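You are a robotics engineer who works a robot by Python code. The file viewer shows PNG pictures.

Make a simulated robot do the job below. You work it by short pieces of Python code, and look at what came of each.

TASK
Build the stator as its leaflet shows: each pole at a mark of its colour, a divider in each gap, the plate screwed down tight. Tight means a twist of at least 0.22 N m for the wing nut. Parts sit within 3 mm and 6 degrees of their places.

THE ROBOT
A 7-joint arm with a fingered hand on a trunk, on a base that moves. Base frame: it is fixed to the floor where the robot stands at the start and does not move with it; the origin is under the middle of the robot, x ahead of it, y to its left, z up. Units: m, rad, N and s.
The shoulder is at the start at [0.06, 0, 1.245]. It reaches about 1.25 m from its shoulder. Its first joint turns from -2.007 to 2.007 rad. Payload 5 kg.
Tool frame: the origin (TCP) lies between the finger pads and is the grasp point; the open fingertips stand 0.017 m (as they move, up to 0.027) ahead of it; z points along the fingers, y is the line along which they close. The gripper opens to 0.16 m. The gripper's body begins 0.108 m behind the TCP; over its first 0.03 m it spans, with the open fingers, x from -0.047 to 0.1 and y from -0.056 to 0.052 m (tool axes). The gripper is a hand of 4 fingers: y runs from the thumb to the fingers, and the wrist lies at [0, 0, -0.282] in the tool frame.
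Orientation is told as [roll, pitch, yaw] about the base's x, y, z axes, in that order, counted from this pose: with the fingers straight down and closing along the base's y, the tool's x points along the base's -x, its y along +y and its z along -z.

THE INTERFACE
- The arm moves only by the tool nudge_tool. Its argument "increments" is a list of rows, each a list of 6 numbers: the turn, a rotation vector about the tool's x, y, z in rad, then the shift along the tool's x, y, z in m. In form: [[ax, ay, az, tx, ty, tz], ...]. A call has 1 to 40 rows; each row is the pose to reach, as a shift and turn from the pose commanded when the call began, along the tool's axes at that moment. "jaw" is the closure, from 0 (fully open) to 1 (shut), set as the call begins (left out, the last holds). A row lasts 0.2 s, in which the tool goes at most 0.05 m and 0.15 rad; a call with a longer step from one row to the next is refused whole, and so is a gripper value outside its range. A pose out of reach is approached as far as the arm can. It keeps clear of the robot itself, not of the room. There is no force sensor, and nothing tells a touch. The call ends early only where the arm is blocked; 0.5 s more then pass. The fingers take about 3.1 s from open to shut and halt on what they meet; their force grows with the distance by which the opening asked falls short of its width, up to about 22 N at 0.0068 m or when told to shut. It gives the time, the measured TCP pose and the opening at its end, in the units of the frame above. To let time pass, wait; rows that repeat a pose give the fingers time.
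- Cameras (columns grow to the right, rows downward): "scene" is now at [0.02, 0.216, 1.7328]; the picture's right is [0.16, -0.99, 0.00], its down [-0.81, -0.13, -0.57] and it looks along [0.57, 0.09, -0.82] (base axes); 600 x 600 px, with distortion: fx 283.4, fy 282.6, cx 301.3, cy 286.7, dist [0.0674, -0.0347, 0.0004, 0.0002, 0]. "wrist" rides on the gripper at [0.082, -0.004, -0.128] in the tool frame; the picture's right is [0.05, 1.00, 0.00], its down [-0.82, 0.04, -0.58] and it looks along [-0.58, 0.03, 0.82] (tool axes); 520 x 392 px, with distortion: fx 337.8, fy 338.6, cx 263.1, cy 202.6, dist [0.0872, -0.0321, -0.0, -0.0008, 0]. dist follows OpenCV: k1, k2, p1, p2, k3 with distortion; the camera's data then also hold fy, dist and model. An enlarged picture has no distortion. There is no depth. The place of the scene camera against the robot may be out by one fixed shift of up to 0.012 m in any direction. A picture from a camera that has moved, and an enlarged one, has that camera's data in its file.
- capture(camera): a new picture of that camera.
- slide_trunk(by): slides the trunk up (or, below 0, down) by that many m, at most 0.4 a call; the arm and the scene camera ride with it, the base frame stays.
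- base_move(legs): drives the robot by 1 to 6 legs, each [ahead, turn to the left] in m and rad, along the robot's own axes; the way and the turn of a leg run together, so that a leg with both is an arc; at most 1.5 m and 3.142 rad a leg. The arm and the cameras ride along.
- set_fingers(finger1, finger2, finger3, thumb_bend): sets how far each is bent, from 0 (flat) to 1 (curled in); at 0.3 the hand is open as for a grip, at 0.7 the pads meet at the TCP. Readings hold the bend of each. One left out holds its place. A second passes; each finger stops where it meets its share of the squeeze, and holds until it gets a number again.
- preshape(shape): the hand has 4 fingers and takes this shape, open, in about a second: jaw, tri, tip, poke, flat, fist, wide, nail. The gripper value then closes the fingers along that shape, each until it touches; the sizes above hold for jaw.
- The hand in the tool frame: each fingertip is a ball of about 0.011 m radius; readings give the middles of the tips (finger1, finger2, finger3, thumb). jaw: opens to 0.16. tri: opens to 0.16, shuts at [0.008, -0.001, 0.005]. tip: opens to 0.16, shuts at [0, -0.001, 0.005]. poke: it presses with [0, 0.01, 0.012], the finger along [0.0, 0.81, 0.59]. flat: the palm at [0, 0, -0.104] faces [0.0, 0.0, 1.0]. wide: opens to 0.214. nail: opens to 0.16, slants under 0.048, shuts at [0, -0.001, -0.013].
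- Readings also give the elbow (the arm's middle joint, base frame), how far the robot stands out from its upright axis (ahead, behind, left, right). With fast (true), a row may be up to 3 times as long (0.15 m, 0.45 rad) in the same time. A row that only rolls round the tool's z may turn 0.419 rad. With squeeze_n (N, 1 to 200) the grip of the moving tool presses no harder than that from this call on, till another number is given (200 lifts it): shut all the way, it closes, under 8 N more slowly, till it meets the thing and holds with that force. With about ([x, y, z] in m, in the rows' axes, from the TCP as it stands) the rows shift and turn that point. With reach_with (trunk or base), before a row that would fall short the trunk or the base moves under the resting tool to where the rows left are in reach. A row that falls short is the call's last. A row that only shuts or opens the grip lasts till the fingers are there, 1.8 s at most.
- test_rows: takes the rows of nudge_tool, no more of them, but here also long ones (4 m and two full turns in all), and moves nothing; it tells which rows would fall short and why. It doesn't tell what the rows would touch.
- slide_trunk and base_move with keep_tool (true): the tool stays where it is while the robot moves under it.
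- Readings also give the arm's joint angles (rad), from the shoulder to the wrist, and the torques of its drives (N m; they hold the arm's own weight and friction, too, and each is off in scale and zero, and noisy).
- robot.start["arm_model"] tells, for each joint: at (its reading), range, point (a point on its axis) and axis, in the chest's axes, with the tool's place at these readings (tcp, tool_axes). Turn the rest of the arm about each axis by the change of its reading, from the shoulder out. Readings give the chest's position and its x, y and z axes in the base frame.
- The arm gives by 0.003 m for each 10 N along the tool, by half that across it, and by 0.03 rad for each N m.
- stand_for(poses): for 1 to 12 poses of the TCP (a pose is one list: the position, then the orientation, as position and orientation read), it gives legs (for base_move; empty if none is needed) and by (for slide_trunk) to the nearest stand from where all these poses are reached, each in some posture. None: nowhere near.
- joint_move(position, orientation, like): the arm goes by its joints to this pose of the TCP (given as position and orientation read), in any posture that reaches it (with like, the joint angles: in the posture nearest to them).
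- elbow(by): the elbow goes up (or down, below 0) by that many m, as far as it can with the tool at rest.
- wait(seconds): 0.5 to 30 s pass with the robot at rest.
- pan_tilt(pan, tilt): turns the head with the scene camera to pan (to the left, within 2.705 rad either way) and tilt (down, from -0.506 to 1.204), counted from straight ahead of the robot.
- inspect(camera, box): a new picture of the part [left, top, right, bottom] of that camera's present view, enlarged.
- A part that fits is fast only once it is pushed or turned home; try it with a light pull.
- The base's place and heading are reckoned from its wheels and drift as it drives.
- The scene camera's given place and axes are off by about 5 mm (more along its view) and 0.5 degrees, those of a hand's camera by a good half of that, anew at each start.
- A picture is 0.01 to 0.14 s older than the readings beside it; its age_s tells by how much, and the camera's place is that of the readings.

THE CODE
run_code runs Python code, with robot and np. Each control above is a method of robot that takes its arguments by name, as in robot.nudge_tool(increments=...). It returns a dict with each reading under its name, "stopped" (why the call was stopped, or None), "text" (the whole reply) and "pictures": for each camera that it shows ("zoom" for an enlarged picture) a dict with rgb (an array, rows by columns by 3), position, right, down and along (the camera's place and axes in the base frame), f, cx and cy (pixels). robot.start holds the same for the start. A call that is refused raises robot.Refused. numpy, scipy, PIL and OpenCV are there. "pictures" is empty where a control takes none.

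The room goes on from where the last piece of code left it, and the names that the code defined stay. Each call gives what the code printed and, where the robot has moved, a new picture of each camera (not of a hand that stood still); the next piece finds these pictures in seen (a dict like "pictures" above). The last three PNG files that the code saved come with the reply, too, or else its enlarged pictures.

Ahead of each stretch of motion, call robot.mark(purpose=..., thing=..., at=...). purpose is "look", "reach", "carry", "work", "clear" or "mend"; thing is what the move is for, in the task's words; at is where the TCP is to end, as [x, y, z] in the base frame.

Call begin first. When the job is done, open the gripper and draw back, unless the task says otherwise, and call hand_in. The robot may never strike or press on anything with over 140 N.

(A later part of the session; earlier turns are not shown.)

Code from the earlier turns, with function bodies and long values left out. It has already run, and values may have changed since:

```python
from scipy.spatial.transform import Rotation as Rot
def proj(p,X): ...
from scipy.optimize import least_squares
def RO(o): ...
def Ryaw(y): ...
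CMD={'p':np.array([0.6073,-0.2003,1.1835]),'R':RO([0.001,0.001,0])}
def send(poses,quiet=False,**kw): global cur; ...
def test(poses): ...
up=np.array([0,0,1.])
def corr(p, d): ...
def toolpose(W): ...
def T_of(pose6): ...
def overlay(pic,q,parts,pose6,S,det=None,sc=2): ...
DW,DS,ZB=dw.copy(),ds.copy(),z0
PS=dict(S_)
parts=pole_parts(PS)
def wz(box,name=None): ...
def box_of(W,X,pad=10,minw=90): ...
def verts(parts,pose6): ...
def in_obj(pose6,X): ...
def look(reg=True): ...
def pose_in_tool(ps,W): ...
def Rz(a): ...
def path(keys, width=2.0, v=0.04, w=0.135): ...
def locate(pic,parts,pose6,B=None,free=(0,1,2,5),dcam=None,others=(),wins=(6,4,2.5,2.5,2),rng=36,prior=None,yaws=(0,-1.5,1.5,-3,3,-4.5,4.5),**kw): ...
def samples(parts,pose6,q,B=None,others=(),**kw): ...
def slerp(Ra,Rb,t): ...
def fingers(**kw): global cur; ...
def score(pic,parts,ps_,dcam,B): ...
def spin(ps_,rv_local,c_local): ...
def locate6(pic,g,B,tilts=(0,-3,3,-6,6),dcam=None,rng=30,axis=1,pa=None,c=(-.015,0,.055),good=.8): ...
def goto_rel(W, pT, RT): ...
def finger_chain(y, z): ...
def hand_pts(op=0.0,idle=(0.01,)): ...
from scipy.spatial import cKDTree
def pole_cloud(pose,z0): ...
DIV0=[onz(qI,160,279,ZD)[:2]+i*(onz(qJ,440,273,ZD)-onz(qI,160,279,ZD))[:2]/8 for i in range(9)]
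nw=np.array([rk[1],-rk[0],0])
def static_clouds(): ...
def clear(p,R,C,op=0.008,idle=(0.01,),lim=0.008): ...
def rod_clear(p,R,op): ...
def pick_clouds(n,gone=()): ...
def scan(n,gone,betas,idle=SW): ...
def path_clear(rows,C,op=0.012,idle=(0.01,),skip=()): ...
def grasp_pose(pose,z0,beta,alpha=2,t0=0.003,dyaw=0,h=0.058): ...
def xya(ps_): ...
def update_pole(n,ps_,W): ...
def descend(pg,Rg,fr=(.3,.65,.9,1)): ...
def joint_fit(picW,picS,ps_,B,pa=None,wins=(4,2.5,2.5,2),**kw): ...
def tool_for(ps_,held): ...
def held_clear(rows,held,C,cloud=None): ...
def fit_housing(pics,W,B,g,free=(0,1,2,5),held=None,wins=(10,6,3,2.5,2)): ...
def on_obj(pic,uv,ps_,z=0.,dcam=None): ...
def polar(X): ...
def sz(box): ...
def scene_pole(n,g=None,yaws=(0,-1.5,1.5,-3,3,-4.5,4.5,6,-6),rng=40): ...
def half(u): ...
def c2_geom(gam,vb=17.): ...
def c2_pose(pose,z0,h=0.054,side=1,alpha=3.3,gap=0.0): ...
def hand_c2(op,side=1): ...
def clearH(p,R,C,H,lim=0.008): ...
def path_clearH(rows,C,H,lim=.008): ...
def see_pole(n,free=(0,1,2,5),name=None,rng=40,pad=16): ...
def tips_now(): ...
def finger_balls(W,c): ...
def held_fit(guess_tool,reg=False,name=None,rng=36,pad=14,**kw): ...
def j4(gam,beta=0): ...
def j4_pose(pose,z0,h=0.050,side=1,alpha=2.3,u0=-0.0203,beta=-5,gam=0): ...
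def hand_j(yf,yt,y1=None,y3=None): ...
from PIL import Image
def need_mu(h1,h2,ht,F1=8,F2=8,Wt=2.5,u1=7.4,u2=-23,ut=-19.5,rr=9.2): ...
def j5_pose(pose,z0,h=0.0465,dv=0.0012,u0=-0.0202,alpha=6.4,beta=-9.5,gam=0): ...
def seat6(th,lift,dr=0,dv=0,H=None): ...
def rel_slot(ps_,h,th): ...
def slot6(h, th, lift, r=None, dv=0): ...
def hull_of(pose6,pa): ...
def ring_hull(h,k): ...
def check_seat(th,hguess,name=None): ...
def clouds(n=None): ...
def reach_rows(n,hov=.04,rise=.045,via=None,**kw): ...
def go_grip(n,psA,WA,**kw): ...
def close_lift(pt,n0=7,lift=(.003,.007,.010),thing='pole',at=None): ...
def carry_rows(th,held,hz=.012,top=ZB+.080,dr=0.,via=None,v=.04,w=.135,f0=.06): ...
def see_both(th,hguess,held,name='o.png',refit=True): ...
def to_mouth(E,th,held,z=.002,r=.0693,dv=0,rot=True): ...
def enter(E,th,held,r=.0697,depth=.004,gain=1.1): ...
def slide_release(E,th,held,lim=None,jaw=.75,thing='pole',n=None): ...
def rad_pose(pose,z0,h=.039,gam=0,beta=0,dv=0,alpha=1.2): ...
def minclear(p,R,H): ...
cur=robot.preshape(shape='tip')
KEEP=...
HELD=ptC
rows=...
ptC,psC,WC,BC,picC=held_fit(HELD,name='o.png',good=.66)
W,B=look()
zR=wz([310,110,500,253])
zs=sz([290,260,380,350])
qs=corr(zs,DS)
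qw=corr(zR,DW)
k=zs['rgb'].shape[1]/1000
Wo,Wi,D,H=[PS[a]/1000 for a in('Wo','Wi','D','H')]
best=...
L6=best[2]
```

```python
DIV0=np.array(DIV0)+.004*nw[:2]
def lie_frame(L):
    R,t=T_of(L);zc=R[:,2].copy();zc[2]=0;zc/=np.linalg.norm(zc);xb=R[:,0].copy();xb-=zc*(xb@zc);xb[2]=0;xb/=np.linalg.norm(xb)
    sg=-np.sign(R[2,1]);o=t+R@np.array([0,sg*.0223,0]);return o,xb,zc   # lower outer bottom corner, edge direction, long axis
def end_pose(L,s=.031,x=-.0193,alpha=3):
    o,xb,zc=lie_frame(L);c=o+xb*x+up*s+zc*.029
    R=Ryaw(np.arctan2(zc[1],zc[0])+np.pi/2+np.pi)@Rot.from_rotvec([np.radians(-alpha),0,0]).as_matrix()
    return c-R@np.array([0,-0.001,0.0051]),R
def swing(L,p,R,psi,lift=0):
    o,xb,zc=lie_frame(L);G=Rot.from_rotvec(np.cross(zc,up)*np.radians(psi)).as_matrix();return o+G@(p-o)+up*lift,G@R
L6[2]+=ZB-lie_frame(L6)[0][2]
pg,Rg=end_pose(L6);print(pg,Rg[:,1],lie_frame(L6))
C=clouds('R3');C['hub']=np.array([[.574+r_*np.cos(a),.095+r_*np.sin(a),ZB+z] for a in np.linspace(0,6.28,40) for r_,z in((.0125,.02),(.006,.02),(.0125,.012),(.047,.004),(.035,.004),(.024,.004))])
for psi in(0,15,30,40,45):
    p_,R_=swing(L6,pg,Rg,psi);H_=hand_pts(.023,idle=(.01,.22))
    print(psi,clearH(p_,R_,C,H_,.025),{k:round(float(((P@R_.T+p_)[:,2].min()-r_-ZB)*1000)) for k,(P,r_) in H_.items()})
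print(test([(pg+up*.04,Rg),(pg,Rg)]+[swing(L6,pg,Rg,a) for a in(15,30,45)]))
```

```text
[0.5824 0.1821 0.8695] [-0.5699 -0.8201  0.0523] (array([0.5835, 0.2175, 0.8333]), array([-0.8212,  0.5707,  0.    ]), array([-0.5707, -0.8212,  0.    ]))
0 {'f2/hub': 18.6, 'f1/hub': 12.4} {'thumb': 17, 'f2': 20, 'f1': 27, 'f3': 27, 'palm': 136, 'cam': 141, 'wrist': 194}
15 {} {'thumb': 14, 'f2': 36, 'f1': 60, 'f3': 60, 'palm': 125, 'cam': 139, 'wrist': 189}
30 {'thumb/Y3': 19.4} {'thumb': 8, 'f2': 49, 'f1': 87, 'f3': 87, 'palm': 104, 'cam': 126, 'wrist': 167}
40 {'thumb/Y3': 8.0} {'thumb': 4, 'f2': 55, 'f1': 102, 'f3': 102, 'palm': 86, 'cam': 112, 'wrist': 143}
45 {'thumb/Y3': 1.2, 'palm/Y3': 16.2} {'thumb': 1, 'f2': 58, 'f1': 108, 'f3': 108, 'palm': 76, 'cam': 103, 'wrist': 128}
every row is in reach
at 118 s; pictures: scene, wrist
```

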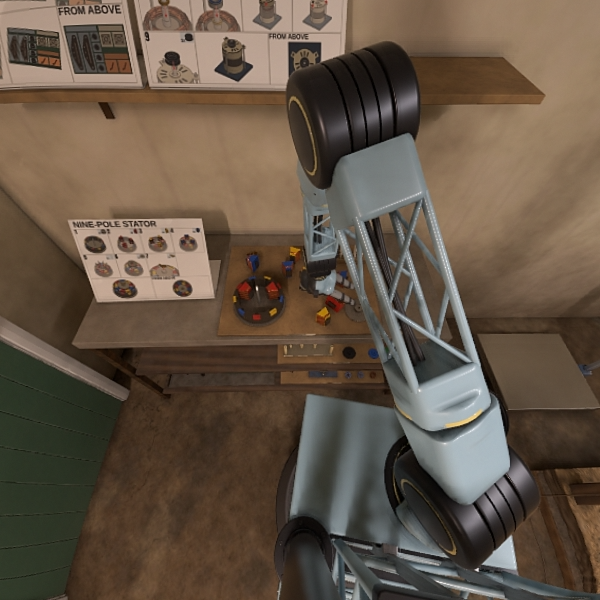

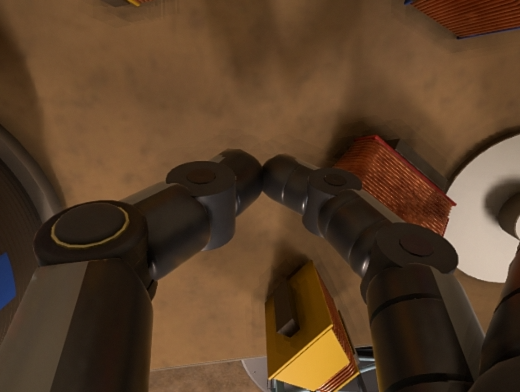

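```python
def end_pose(L,s=.031,x=-.0193,alpha=3,beta=14):
    o,xb,zc=lie_frame(L);c=o+xb*x+up*s+zc*.029
    R=Ryaw(np.arctan2(zc[1],zc[0])+np.pi/2+np.pi)@Rot.from_rotvec([np.radians(-alpha),0,0]).as_matrix()@Rot.from_rotvec([0,np.radians(beta),0]).as_matrix()
    return c-R@np.array([0,-0.001,0.0051]),R
pg,Rg=end_pose(L6)
for psi in(0,40,45): print(psi,clearH(*swing(L6,pg,Rg,psi),C,H_,.025))
p0_=CMD['p'].copy();R0_=CMD['R'].copy();ph=pg+up*.035
rows=path([(p0_+up*.03,R0_,.02),(ph+up*.005,Rg,.02),(ph,Rg,.01)],width=2)
C['R3']=pole_cloud([0,0,0],0)@T_of(L6)[0].T+L6[:3]
print(len(rows),path_clearH(rows[:2],C,hand_pts(-.02),.02),path_clearH(rows[2:],C,hand_pts(.03),.02),test(rows))
robot.mark(purpose='mend',thing='red pole',at=[float(v) for v in pg])
send(rows,jaw=.53);print(cur['fingertips'])
def fit_lying(g,name='o.png',free=(0,1,2,3,4,5)):
    W,B=look();pic=wz(box_of(W,verts(parts,g),pad=16));ps_,info=locate(pic,parts,g,B,free=free,rng=30)
    print(ps_[:3],np.round(T_of(ps_)[0][2],3),info['n'],info['med'],info['inl'],'low',round((verts(parts,ps_)[:,2].min()-ZB)*1000,1),'\n tips',np.round(in_obj(pose_in_tool(ps_,W),tips_now())*1000,1).tolist())
    q=corr(pic,DW);Image.fromarray(overlay(pic,q,parts,ps_,samples(parts,ps_,q,B))).save(name);return ps_,W
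L1,WL=fit_lying(L6)
```

```text
0 {'f2/hub': 18.6, 'f1/hub': 18.5}
40 {'thumb/Y3': 21.8}
45 {'thumb/Y3': 16.4, 'palm/Y3': 17.8}
9 {'f2/R3': (18.6, 0)} {'f2/R3': (15.4, 6)} every row is in reach
t 120.6 stop None pos [0.5791, 0.1833, 0.9065] ori [  3.32  13.98 145.99] open 0.075 
 meas-cmd mm [-2.3  0.5  2.2] rot deg [-0.19  0.13 -0.02] 
 tips [0.0003, 0.0481, 0.0075] [0.0007, -0.0497, 0.0039] q [-0.897, 0.757, -0.517, 2.155, 0.415, 0.262, 2.286] tau [-0.43, -32.94, -5.77, -5.4, -0.36, -0.33, 0.11] elbow [0.3075, 0.2786, 1.5827] chest z 1.2439
[[0.0304, 0.1221, -0.0123], [0.0003, 0.0481, 0.0075], [-0.0299, 0.1217, -0.0126], [0.0007, -0.0497, 0.0039]]
[0.5908 0.2152 0.8549] [ 0.317 -0.949  0.001] 143 0.24 0.97 low -0.4 
 tips [[-9.8, -83.6, 151.9], [4.0, -46.9, 79.6], [41.0, -51.7, 152.6], [4.7, -44.6, -18.3]]
at 121 s; pictures: scene, wrist, o.png
```

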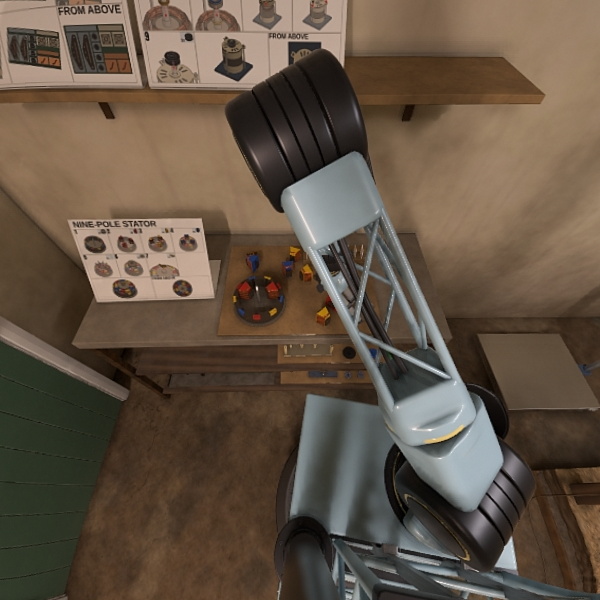

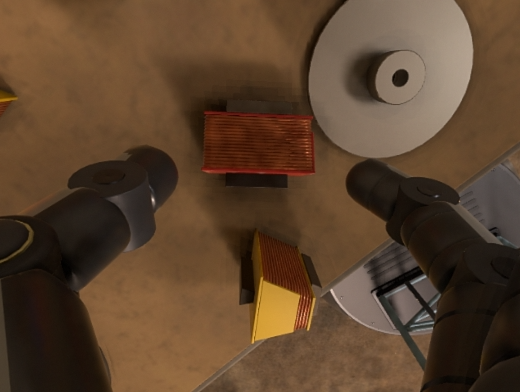

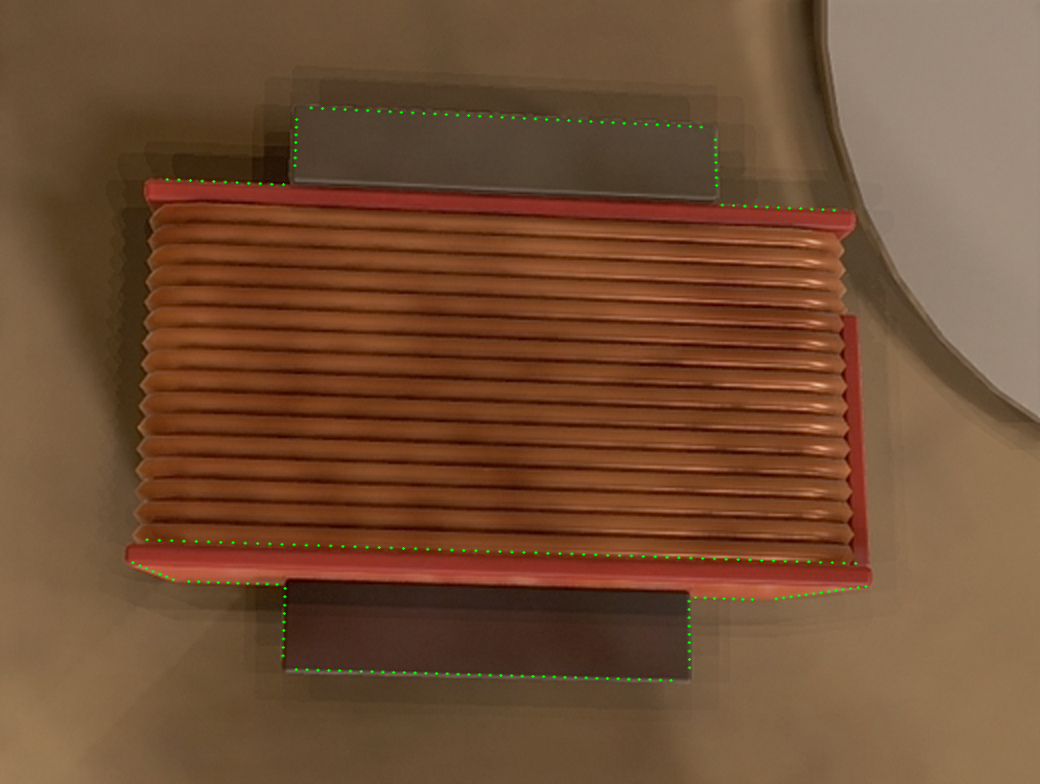

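```python
KEEP['plate']=dict(W=WL,cmd=(CMD['p'].copy(),CMD['R'].copy()),z=[wz([285,0,505,166]),wz([355,42,445,110])])
pT,RT=end_pose(L1);pg,Rg=goto_rel(WL,pT,RT);send(descend(pg,Rg))
L2,WL=fit_lying(L1)
def lie_xy(L,X):
    o,xb,zc=lie_frame(L);d=np.atleast_2d(X)-o;return np.round(np.stack([d@xb,d[:,2],d@zc],1)*1000,1)
p_,R_=toolpose(WL);print(lie_xy(L2,np.array([[0,.037,.0057],[0,-.039,.0043]])@R_.T+p_))
```

```text
t 121.8 stop None pos [0.5843, 0.1837, 0.8703] ori [  2.98  14.27 145.42] open 0.075 
 meas-cmd mm [0.5 0.9 1.5] rot deg [-0.19 -0.12 -0.21] 
 tips [0.0003, 0.0481, 0.0075] [0.0007, -0.0497, 0.0039] q [-0.853, 0.822, -0.464, 2.138, 0.45, 0.199, 2.278] tau [0.3, -34.68, -4.79, -5.15, -0.18, -0.3, -0.03] elbow [0.3327, 0.2811, 1.5564] chest z 1.2439
[0.593  0.214  0.8587] [ 0.315 -0.948 -0.041] 124 0.18 0.98 low 1.2 
 tips [[-23.1, -52.7, 148.8], [-10.0, -13.3, 77.8], [27.6, -20.6, 150.3], [-10.1, -7.5, -19.9]]
[[-20.2  28.6  67.8]
 [-19.1  26.1  -8.1]]
at 122 s; pictures: scene, wrist, o.png
```

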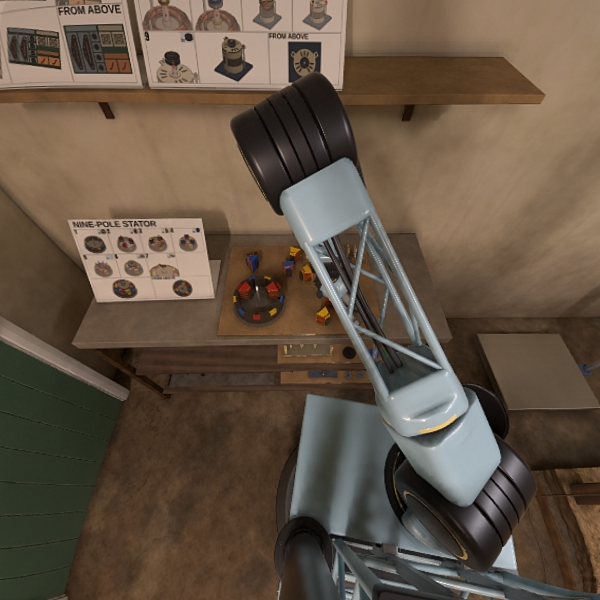

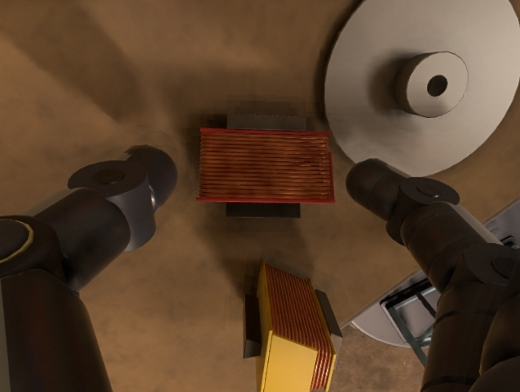

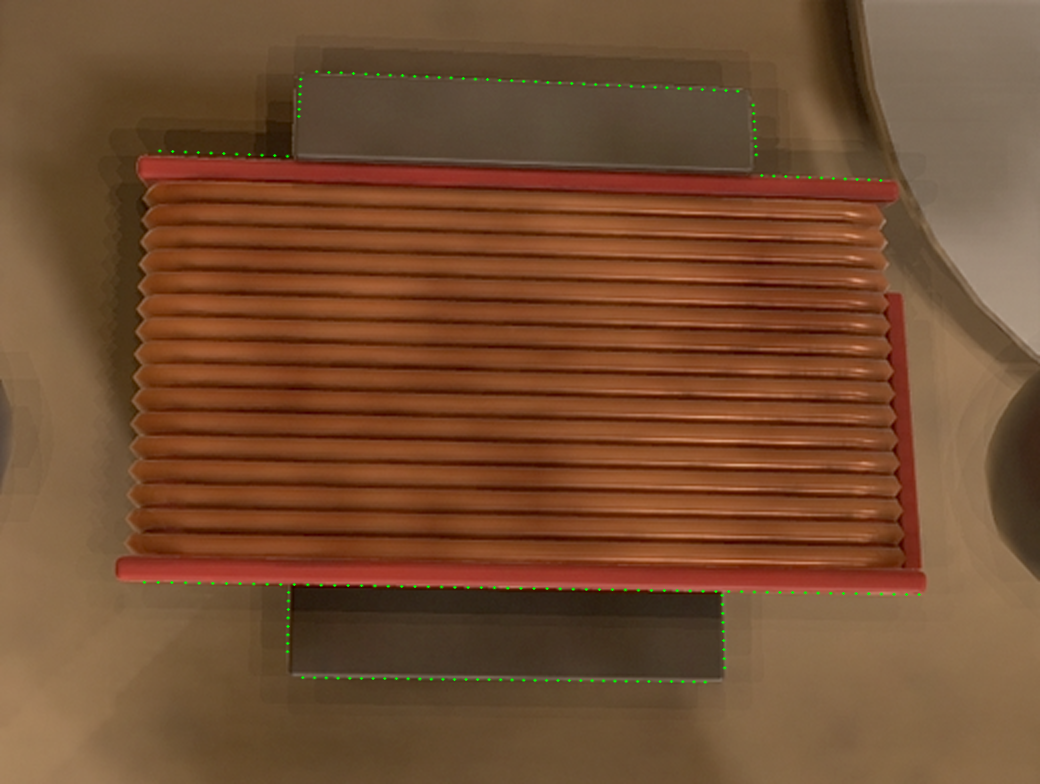

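```python
L2,WL=fit_lying(L1,free=(0,1,2,5))
p_,R_=toolpose(WL);tt=lie_xy(L2,np.array([[0,.037,.0057],[0,-.039,.0043]])@R_.T+p_);print(tt,p_,lie_frame(L2)[0])
if 28<tt[1,1]<33.5 and tt[0,1]<34.5 and abs(tt[:,0].mean()+19.3)<2:
    pg=CMD['p'].copy();Rg=CMD['R'].copy()
    send([(pg,Rg)]*6,jaw=1.0,quiet=True);print(cur['time_s'],cur['fingertips'])
    L3,WL=fit_lying(L2,free=(0,1,2,5));p_,R_=toolpose(WL);print(lie_xy(L3,tips_now()@R_.T+p_))
```

```text
[0.5927 0.2143 0.8579] [ 0.317 -0.949  0.001] 134 0.11 0.99 low 2.6 
 tips [[-22.9, -46.9, 151.1], [-10.0, -10.7, 78.4], [27.7, -14.6, 151.1], [-10.1, -9.2, -19.4]]
[[-19.5  29.3  67.2]
 [-19.6  26.9  -8.8]] [0.5848 0.1832 0.8698] [0.5869 0.2183 0.8368]
at 122 s; pictures: o.png
```

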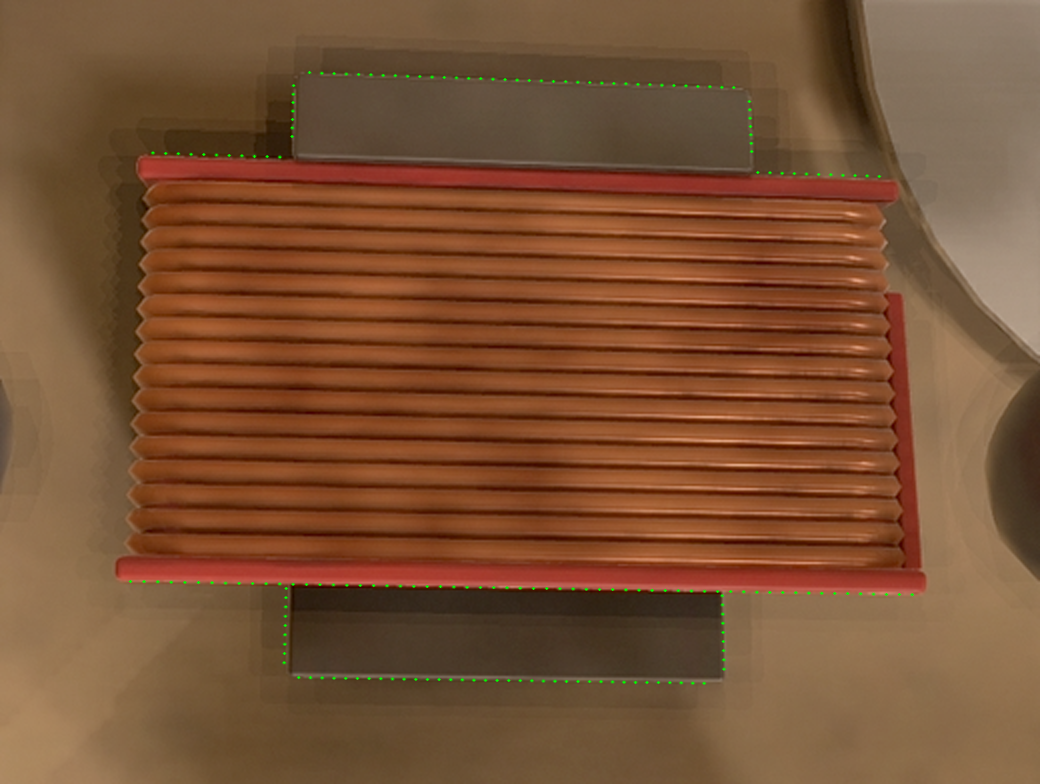

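```python
L2[2]+=ZB-lie_frame(L2)[0][2];LC=L2.copy();LC[:3]+=CMD['p']-toolpose(WL)[0]
pg=CMD['p'].copy();Rg=CMD['R'].copy();G0=(pg.copy(),Rg.copy())
send([(pg,Rg)]*6,jaw=1.0,quiet=True);print(cur['time_s'],cur['fingertips'])
ptL=pose_in_tool(L2,WL)
W,B=look();z1=wz([170,90,370,241]);
send([swing(LC,*G0,a,lift=.0005) for a in(3,8,14,20)]);print(cur['fingertips'])
z2=wz([170,90,370,241]);Image.fromarray(np.hstack([z1['rgb'],z2['rgb']])).resize((1664,627),Image.LANCZOS).save('o.png')
```

```text
124.3 [[0.0296, 0.1054, 0.0002], [-0.0004, 0.0383, 0.0062], [-0.0304, 0.1053, 0.0001], [0.0005, -0.0393, 0.0045]]
t 125.8 stop None pos [0.5914, 0.1955, 0.8787] ori [ 23.26  13.06 150.  ] open 0.0535 
 meas-cmd mm [-0.6  1.   1.3] rot deg [ 0.13 -0.13 -0.42] 
 tips [-0.0008, 0.0364, 0.0055] [0.0005, -0.0393, 0.0045] q [-1.058, 1.011, -0.675, 1.885, 0.293, 0.679, 2.456] tau [0.06, -39.76, -10.73, -5.17, -0.93, 0.67, 0.02] elbow [0.2997, 0.3734, 1.4866] chest z 1.2466
[[0.0299, 0.1005, 0.0019], [-0.0008, 0.0364, 0.0055], [-0.0307, 0.1016, 0.0016], [0.0005, -0.0393, 0.0045]]
at 126 s; pictures: scene, wrist, o.png
```

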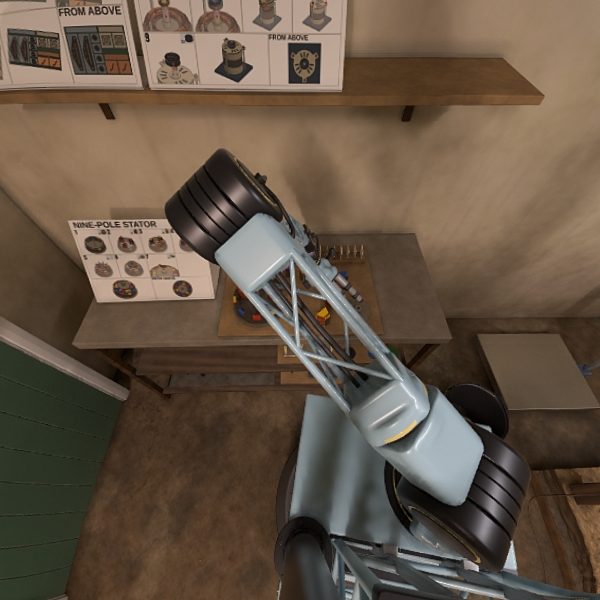

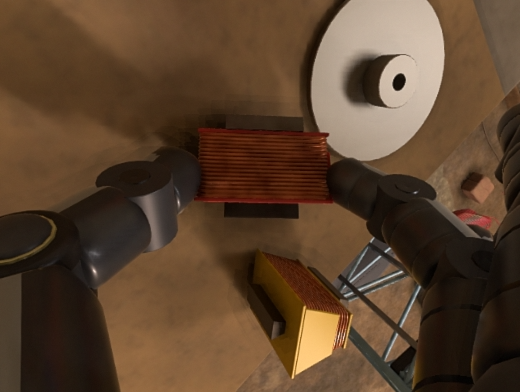

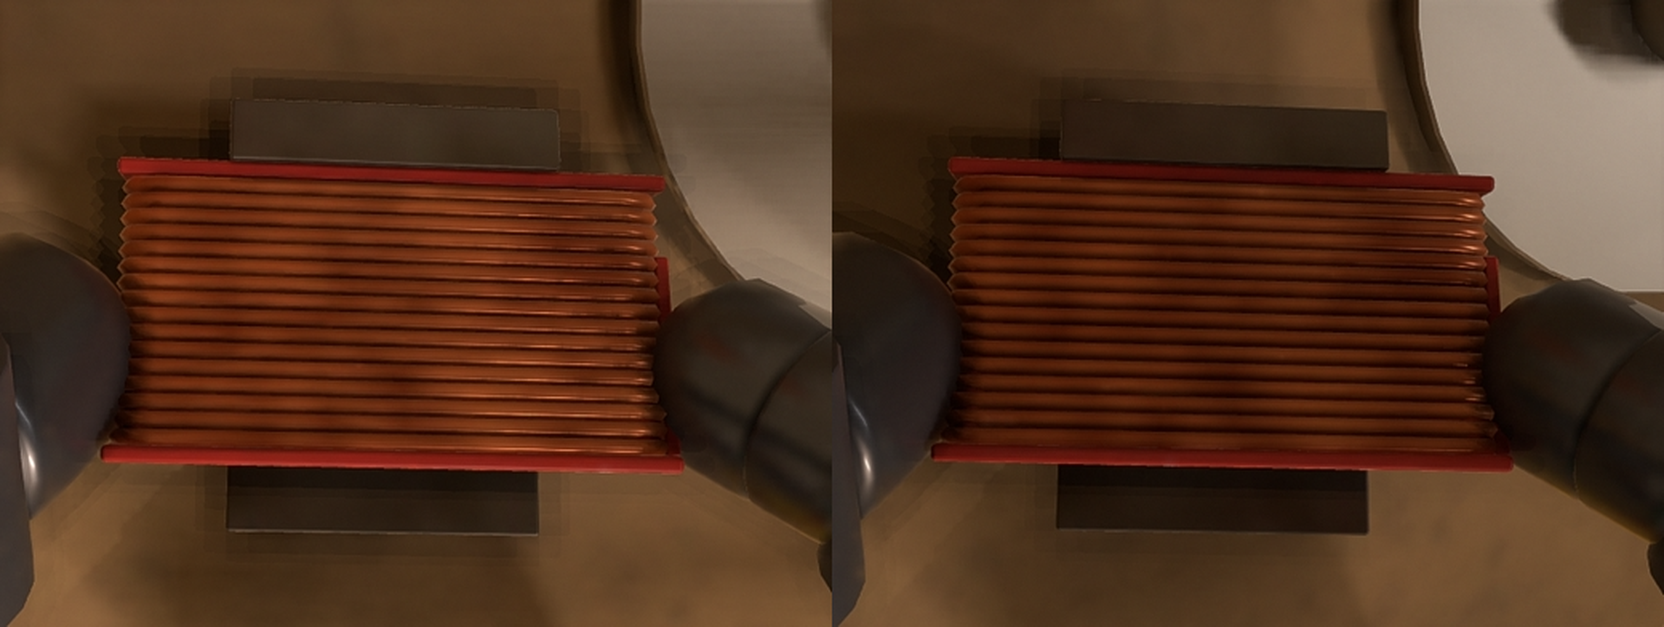

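```python
send([swing(LC,*G0,a,lift=0) for a in(25,32,38,42)]);print(cur['fingertips'],cur['bend'])
z2=wz([170,90,370,241]);Image.fromarray(np.hstack([z1['rgb'],z2['rgb']])).resize((1664,627),Image.LANCZOS).save('o.png')
R_=RO(cur['orientation']);print(np.round((tips_now()@R_.T+cur['position']-[0,0,ZB])*1000,1), lie_xy(LC,tips_now()@CMD['R'].T+CMD['p']))
zs=sz([300,270,360,330]);Image.fromarray(zs['rgb']).resize((900,900),Image.LANCZOS).save('s.png')
```

```text
t 127.7 stop None pos [0.601, 0.2081, 0.8803] ori [ 45.89   9.91 154.87] open 0.0535 
 meas-cmd mm [-1.2 -1.   0.8] rot deg [-0.12  0.21 -0.13] 
 tips [-0.0008, 0.0364, 0.0055] [0.0005, -0.0393, 0.0045] q [-1.073, 1.225, -0.717, 1.564, 0.157, 1.154, 2.512] tau [-0.3, -42.83, -12.04, -6.05, -1.67, 1.84, 0.03] elbow [0.3131, 0.4075, 1.3847] chest z 1.2466
[[0.0299, 0.1005, 0.0019], [-0.0008, 0.0364, 0.0055], [-0.0307, 0.1016, 0.0016], [0.0005, -0.0393, 0.0045]] [0.21, 0.57, 0.21, 0.57]
[[586.4 136.2 121.9]
 [585.1 183.2  68.9]
 [532.5 160.8 112.6]
 [616.1 227.6  16.1]] [[-47.6 121.9  65.4]
 [-19.6  69.   27.5]
 [ 10.7 112.4  76.2]
 [-19.5  16.3 -26.9]]
at 128 s; pictures: scene, wrist, o.png, s.png
```

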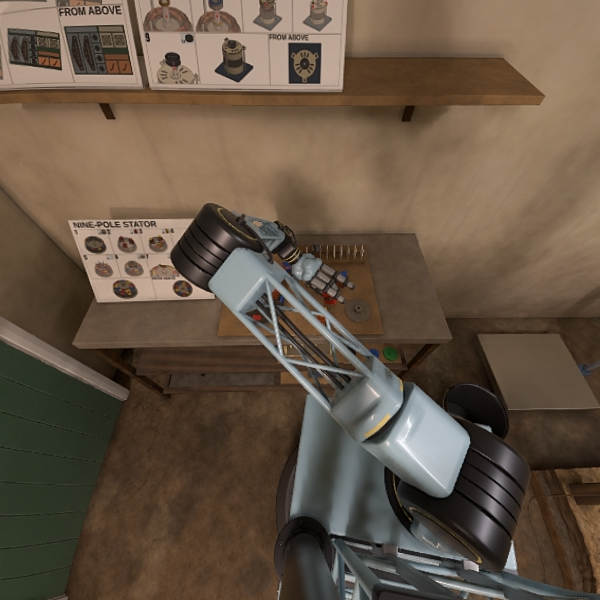

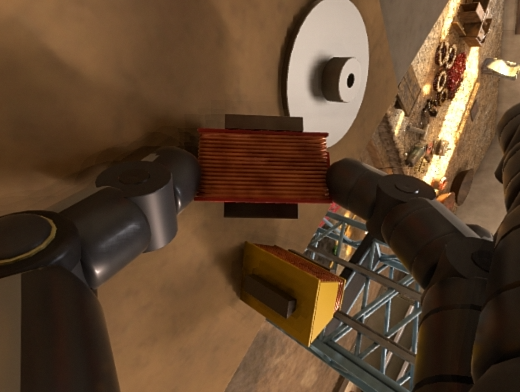

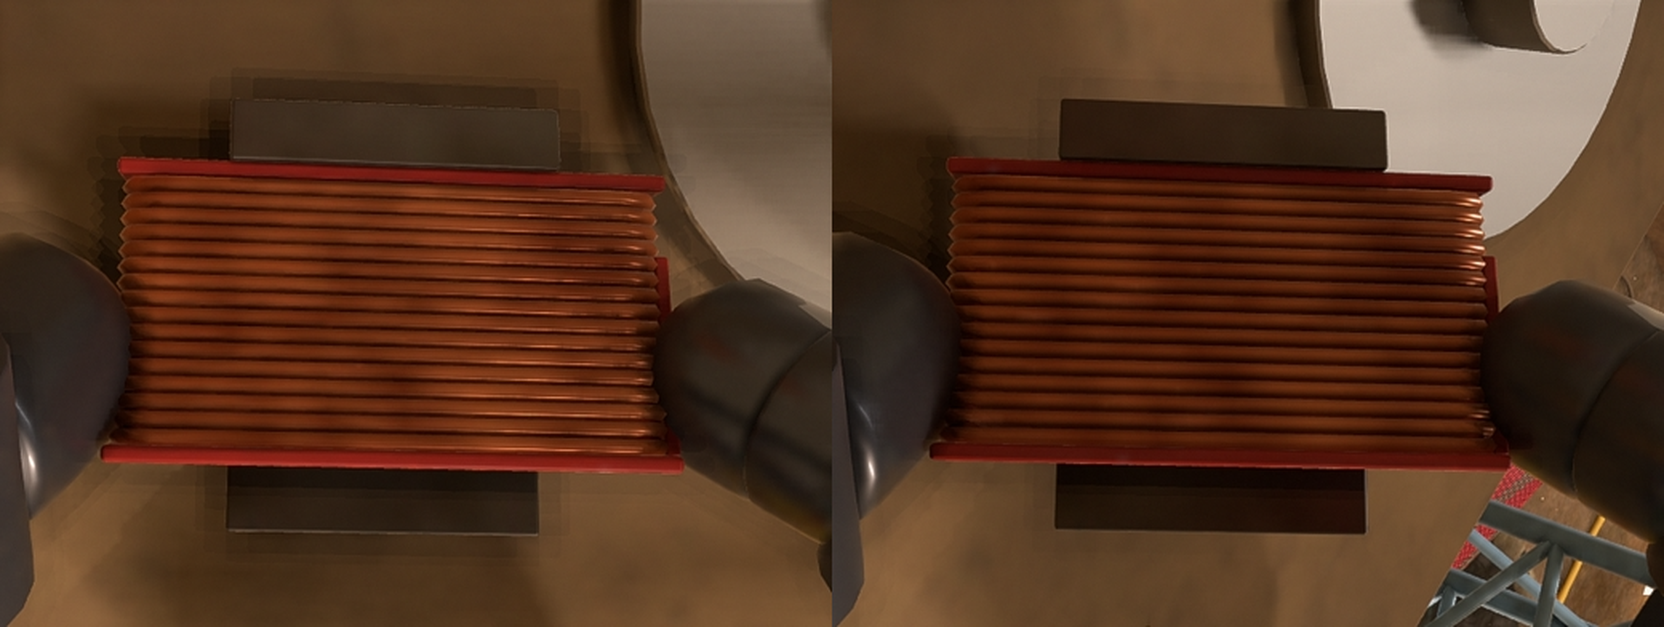

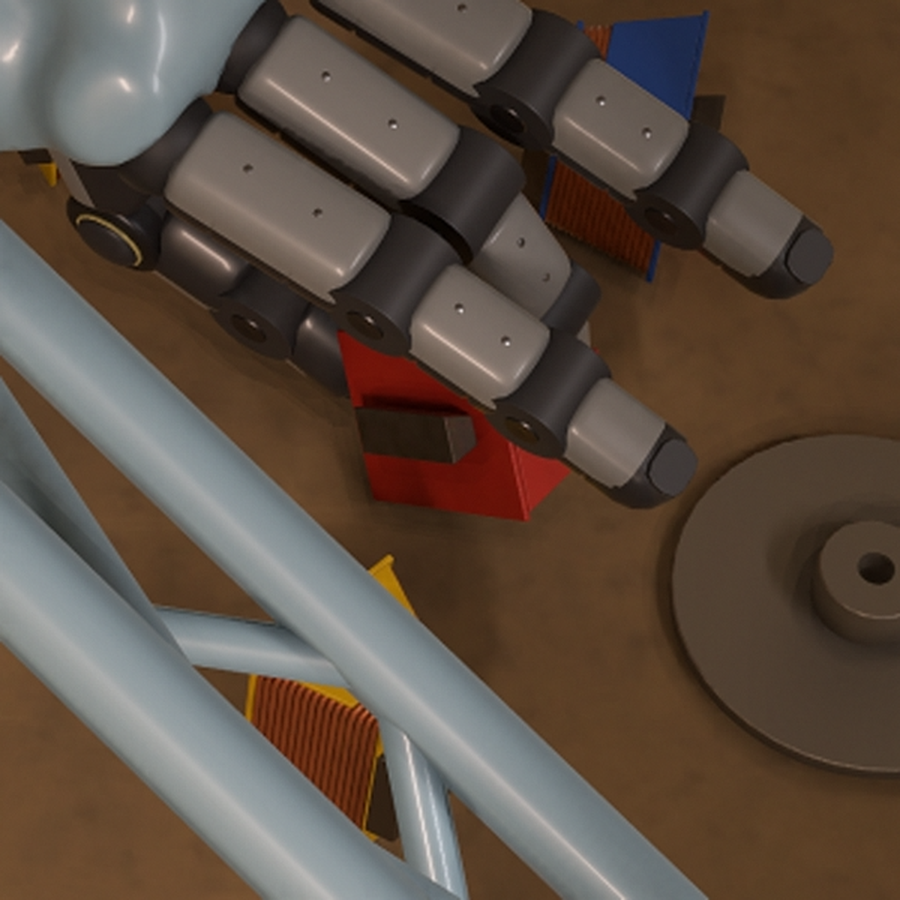

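```python
cur=robot.set_fingers(thumb_bend=0.545);print(cur['time_s'],cur['fingertips'],cur['bend'],cur['position'])
z3=wz([170,90,370,241]);Image.fromarray(np.hstack([z2['rgb'],z3['rgb']])).resize((1664,627),Image.LANCZOS).save('o.png')
zs=sz([300,270,360,330]);Image.fromarray(zs['rgb']).resize((900,900),Image.LANCZOS).save('s.png')
```

```text
128.9 [[0.0299, 0.1005, 0.0019], [-0.0008, 0.0364, 0.0055], [-0.0307, 0.1016, 0.0016], [0.0005, -0.0393, 0.0045]] [0.21, 0.57, 0.21, 0.57] [0.6024, 0.2094, 0.8797]
at 129 s; pictures: scene, wrist, o.png, s.png
```

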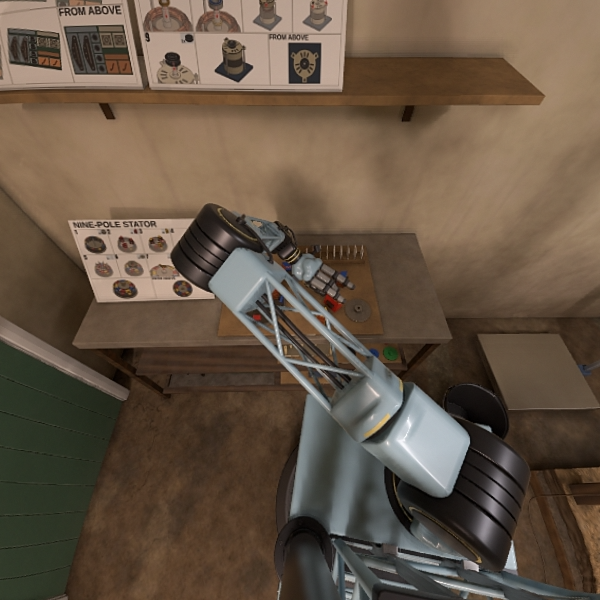

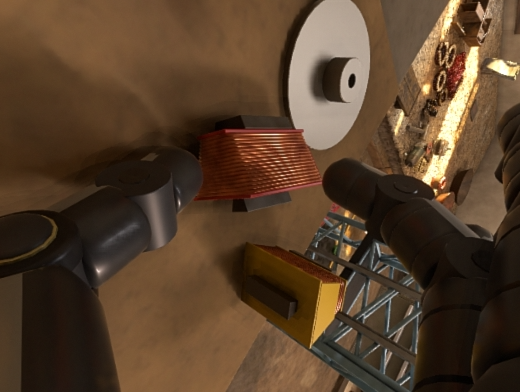

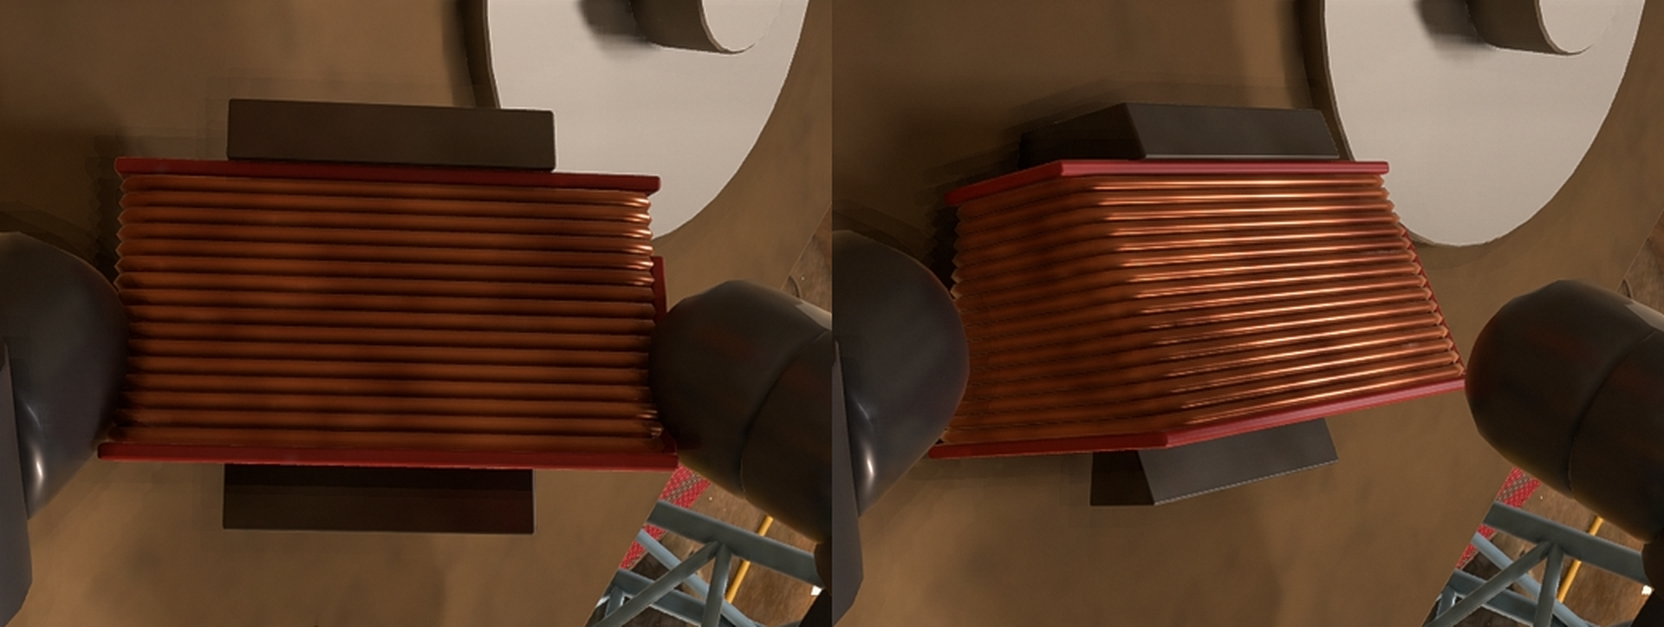

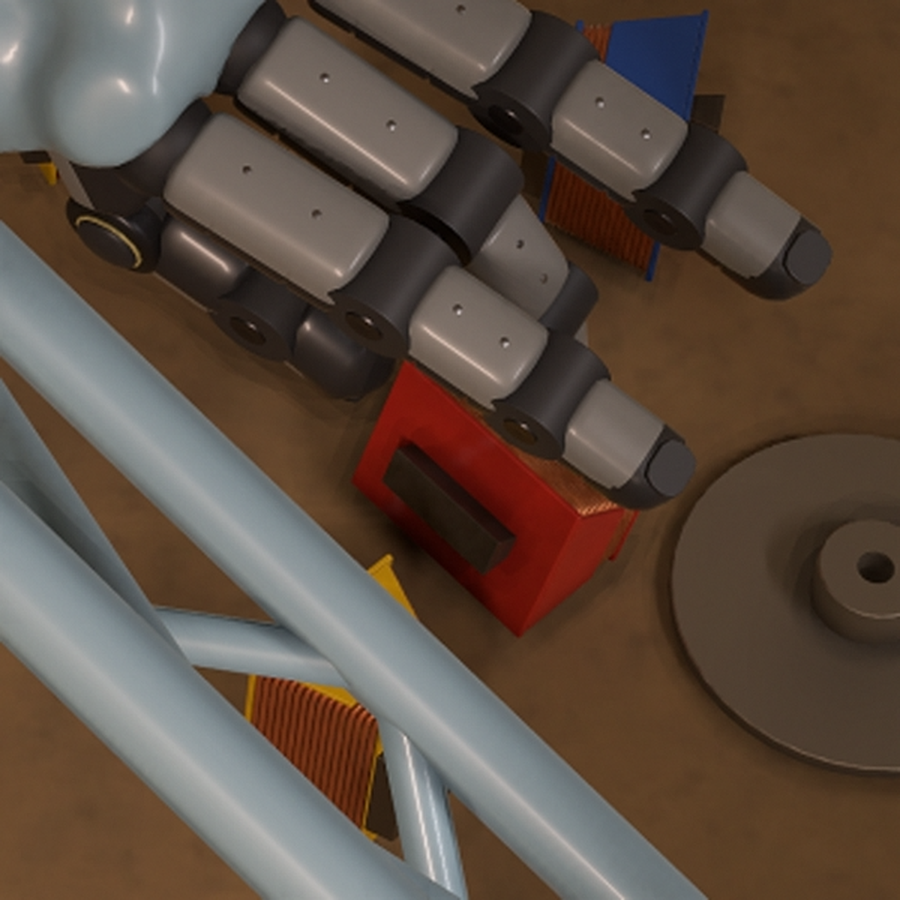

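```python
L3,WL=fit_lying(L2+np.r_[.003,.005,0,0,0,0],free=(0,1,2,5),name='o.png');print(lie_frame(L3),cur['position'])
W2_,_=look(False);print(np.round(np.array(cur['fingertips'])*1000,1))
def lie_at(x,y,az):
    # lying pose whose body centre is at (x,y) and whose outer face looks toward azimuth az
    a=np.radians(19);R0=np.array([[np.cos(a),np.sin(a),0],[0,0,1],[np.sin(a),-np.cos(a),0]]);R=Rz(np.radians(az))@R0
    c=R@np.array([-.015,0,.03]);lo=R@np.array([0,.0223,0]);return np.r_[x-c[0],y-c[1],ZB-lo[2],Rot.from_matrix(R).as_rotvec()]
print(np.round(T_of(lie_at(.58,.19,145))[0],3),lie_at(.583,.183,145))
def q_pose(L,lam=30,zp=.041,vt=-.0068,vf=0.0):
    R,t=T_of(L);A=t+R@np.array([-.0486,vt,zp]);Bp=t+R@np.array([.0170,vf,zp]);y=(Bp-A)/np.linalg.norm(Bp-A)
    n=up-y*(up@y);n/=np.linalg.norm(n);zc=R[:,2]-y*(R[:,2]@y);zc-=n*(zc@n);zc/=np.linalg.norm(zc)
    z=-(n*np.cos(np.radians(lam))+zc*np.sin(np.radians(lam)));Rt=np.stack([np.cross(y,z),y,z],1)@Rot.from_rotvec([np.radians(-1.2),0,0]).as_matrix()
    return (A+Bp)/2-Rt@np.array([0,-0.001,0.0051]),Rt
C=clouds('R3');C['hub']=np.array([[.574+r_*np.cos(a),.095+r_*np.sin(a),ZB+z] for a in np.linspace(0,6.28,40) for r_,z in((.0125,.02),(.006,.02),(.0125,.012),(.047,.004),(.035,.004),(.024,.004))])
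ALL=cKDTree(np.vstack([v for k,v in C.items() if k!='leaf']))
def flatH(H):
    P=[];r=[]
    for k,(Q,rad) in H.items():
        P.append(Q);rr=np.full(len(Q),rad)
        if k=='thumb': rr=rr+np.clip((-Q[:,2]-.019)/.036,0,1)*.006
        r.append(rr)
    return np.vstack(P),np.concatenate(r)
HQ=flatH(hand_pts(.012,idle=(.01,.22)));HJ=flatH(hand_j(37,-38))
def mc(p,R,F,floor=False):
    Q=F[0]@R.T+p;d=(ALL.query(Q)[0]-F[1]).min()
    if floor: m=np.linalg.norm(F[0]-[0,-.035,.004],axis=1)>.018;d=min(d,(Q[m,2]-F[1][m]).min()-ZB+.004)
    return d
def stood(L,psi=90):
    R,t=T_of(L);p,R2=swing(L,t,R,psi);return np.r_[p,Rot.from_matrix(R2).as_rotvec()]
PC=pole_cloud([0,0,0],0)[::5];out=[]
for x in np.arange(.56,.66,.0125):
  for y in np.arange(.16,.31,.0125):
    for az in range(0,360,15):
        L=lie_at(x,y,az);R,t=T_of(L)
        if ALL.query(PC@R.T+t)[0].min()<.008: continue
        for lam in(25,40):
            g=q_pose(L,lam);m=min(mc(*swing(L,*g,a),HQ) for a in(0,40,82))
            if m>.008:
                S_=stood(L);m2=mc(*j5_pose(xya(S_),ZB),HJ);out.append((round(min(m,m2)*1000),round(float(x),3),round(float(y),3),az,lam))
out.sort(reverse=True);print(len(out));print([o for o in out if 60<=o[3]<=230][:25]);print(out[:10])
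```

```text
[0.5964 0.2223 0.855 ] [ 0.317 -0.949  0.001] 143 0.22 1.0 low -0.3 
 tips [[-13.5, -108.6, 70.9], [-0.8, -48.5, 35.6], [37.8, -81.5, 86.5], [-13.3, 3.0, -18.5]]
(array([0.591 , 0.2268, 0.8339]), array([-0.7683,  0.6401,  0.    ]), array([-0.6401, -0.7683,  0.    ])) [0.6024, 0.2094, 0.8797]
[[ 29.9 100.5   1.9]
 [ -0.8  36.4   5.5]
 [-30.7 101.6   1.6]
 [  0.5 -39.3   4.5]]
[[-0.775 -0.267 -0.574]
 [ 0.542  0.187 -0.819]
 [ 0.326 -0.946  0.   ]] [ 0.5886  0.2157  0.8544 -0.2585 -1.8395  1.6551]
20
[(9, 0.56, 0.248, 105, 40)]
[(9, 0.56, 0.248, 105, 40), (6, 0.622, 0.16, 255, 25), (5, 0.622, 0.173, 270, 25), (0, 0.622, 0.173, 255, 25), (-4, 0.622, 0.185, 255, 25), (-5, 0.61, 0.173, 270, 25), (-6, 0.61, 0.185, 270, 25), (-9, 0.61, 0.173, 255, 25), (-10, 0.61, 0.198, 270, 25), (-10, 0.61, 0.185, 255, 25)]
at 129 s; pictures: o.png
```

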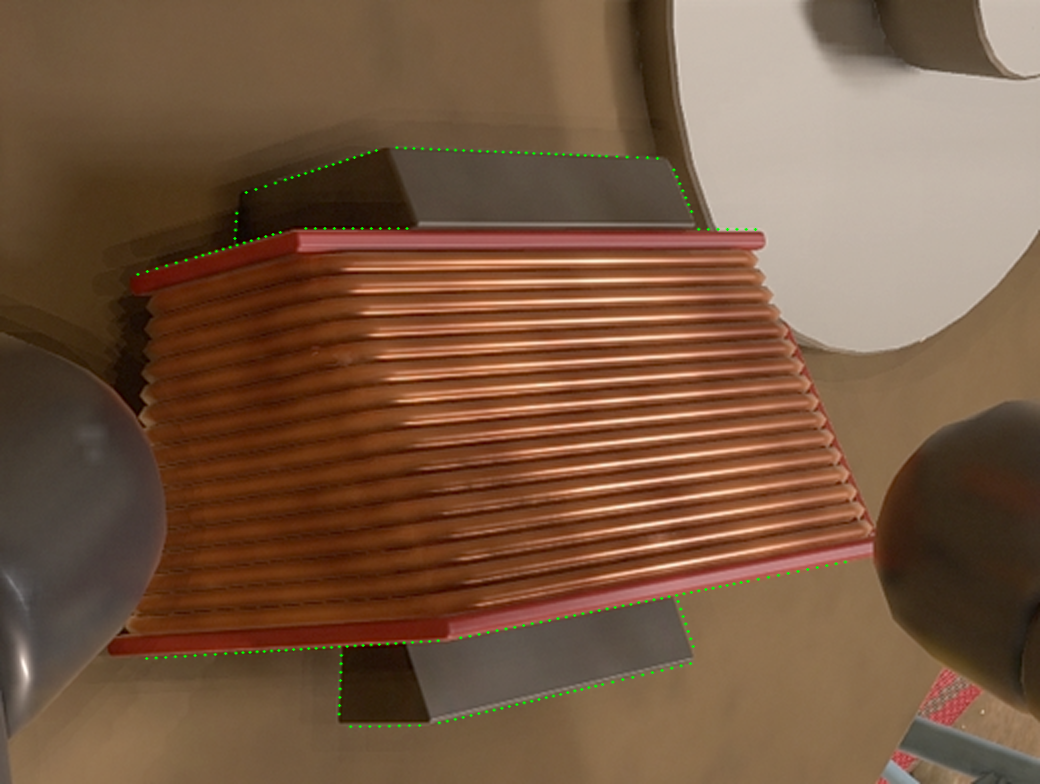

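```python
def evalq(x,y,az,lam,end=78,det=False):
    L=lie_at(x,y,az);R,t=T_of(L);m0=ALL.query(PC@R.T+t)[0].min()
    g=q_pose(L,lam);ms=[mc(*swing(L,*g,a),HQ) for a in(0,25,50,end)]
    if min(ms+[m0])<.006 and not det: return -1
    m2=mc(*j5_pose(xya(stood(L)),ZB),HJ)
    return np.round(np.array([m0]+ms+[m2])*1000) if det else min(ms+[m0,m2])
out=[]
for x in np.arange(.52,.62,.008):
  for y in np.arange(.20,.31,.008):
    for az in range(75,140,8):
        for lam in(35,45):
            m=evalq(x,y,az,lam)
            if m>.006: out.append((round(m*1000),round(float(x),3),round(float(y),3),az,lam))
out.sort(reverse=True);print(out[:20])
out2=[]
for x in np.arange(.63,.76,.015):
  for y in np.arange(.05,.125,.015):
    for az in range(0,360,20):
        for lam in(40,):
            m=evalq(x,y,az,lam)
            if m>.006: out2.append((round(m*1000),round(float(x),3),round(float(y),3),az,lam))
out2.sort(reverse=True);print(out2[:12])
print(evalq(*out[0][1:],det=True))
```

```text
[(9, 0.568, 0.232, 115, 35), (8, 0.56, 0.248, 107, 45), (8, 0.56, 0.248, 107, 35), (7, 0.568, 0.232, 107, 45), (6, 0.568, 0.224, 107, 45), (6, 0.56, 0.256, 107, 35)]
[(13, 0.66, 0.05, 240, 40), (13, 0.645, 0.05, 240, 40), (12, 0.645, 0.05, 260, 40), (11, 0.645, 0.065, 240, 40), (9, 0.66, 0.095, 320, 40), (8, 0.69, 0.05, 240, 40), (8, 0.675, 0.05, 240, 40), (8, 0.66, 0.11, 320, 40), (8, 0.66, 0.065, 240, 40), (8, 0.66, 0.05, 220, 40), (8, 0.645, 0.05, 220, 40), (7, 0.66, 0.08, 320, 40)]
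[10. 11. 24. 12.  9.  9.]
at 129 s; pictures: none, as the robot has not moved
```

```python
HE=flatH(hand_pts(.04,idle=(.01,.22)))
st=[]
for x in np.arange(.56,.66,.01):
  for y in np.arange(.17,.31,.01):
    for az in range(80,200,10):
        L=lie_at(x,y,az);R,t=T_of(L);m0=ALL.query(PC@R.T+t)[0].min()
        if m0<.01: continue
        me=mc(*end_pose(L,beta=0,s=.028),HE)
        if me<.005: continue
        for lam in(35,45):
            m=mc(*q_pose(L,lam),HQ)
            if m>.007: st.append((round(min(m,me+.003,m0)*1000),round(float(x),3),round(float(y),3),az,lam,round(np.hypot(x-.588,y-.19)*1000)))
st.sort(reverse=True);print(len(st),st[:40])
en=[]
for x in np.arange(.53,.66,.01):
  for y in np.arange(.18,.31,.01):
    for az in range(70,200,10):
        L=lie_at(x,y,az);m2=mc(*j5_pose(xya(stood(L)),ZB),HJ)
        if m2<.008: continue
        for lam in(40,):
            m=mc(*swing(L,*q_pose(L,lam),85),HQ)
            if m>.007: en.append((round(min(m,m2)*1000),round(float(x),3),round(float(y),3),az))
en.sort(reverse=True);print(len(en),en[:40])
```

```text
6 [(13, 0.62, 0.3, 160, 35, 115), (10, 0.62, 0.29, 160, 35, 105), (9, 0.64, 0.19, 110, 35, 52), (9, 0.63, 0.29, 160, 35, 108), (8, 0.62, 0.3, 160, 45, 115), (7, 0.63, 0.21, 120, 35, 47)]
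81 [(20, 0.6, 0.19, 160), (19, 0.59, 0.19, 160), (18, 0.58, 0.19, 160), (17, 0.58, 0.22, 190), (17, 0.57, 0.19, 160), (16, 0.58, 0.2, 170), (15, 0.59, 0.18, 160), (15, 0.58, 0.23, 190), (15, 0.58, 0.21, 190), (15, 0.58, 0.19, 150), (15, 0.57, 0.19, 170), (15, 0.56, 0.18, 160), (15, 0.56, 0.18, 150), (14, 0.62, 0.18, 170), (14, 0.61, 0.19, 170), (14, 0.6, 0.18, 160), (14, 0.59, 0.2, 170), (14, 0.59, 0.19, 150), (14, 0.57, 0.2, 180), (14, 0.57, 0.19, 150), (13, 0.62, 0.19, 170), (13, 0.61, 0.19, 160), (13, 0.6, 0.2, 170), (13, 0.57, 0.24, 190), (13, 0.57, 0.2, 170), (12, 0.58, 0.2, 190), (12, 0.57, 0.18, 160), (12, 0.55, 0.18, 150), (11, 0.6, 0.19, 150), (11, 0.58, 0.24, 190), (11, 0.58, 0.21, 180), (11, 0.58, 0.2, 180), (11, 0.58, 0.18, 160), (11, 0.57, 0.23, 190), (11, 0.57, 0.21, 190), (11, 0.57, 0.18, 150), (11, 0.56, 0.25, 190), (11, 0.56, 0.24, 110), (11, 0.56, 0.19, 170), (11, 0.55, 0.18, 140)]
at 129 s; pictures: none, as the robot has not moved
```

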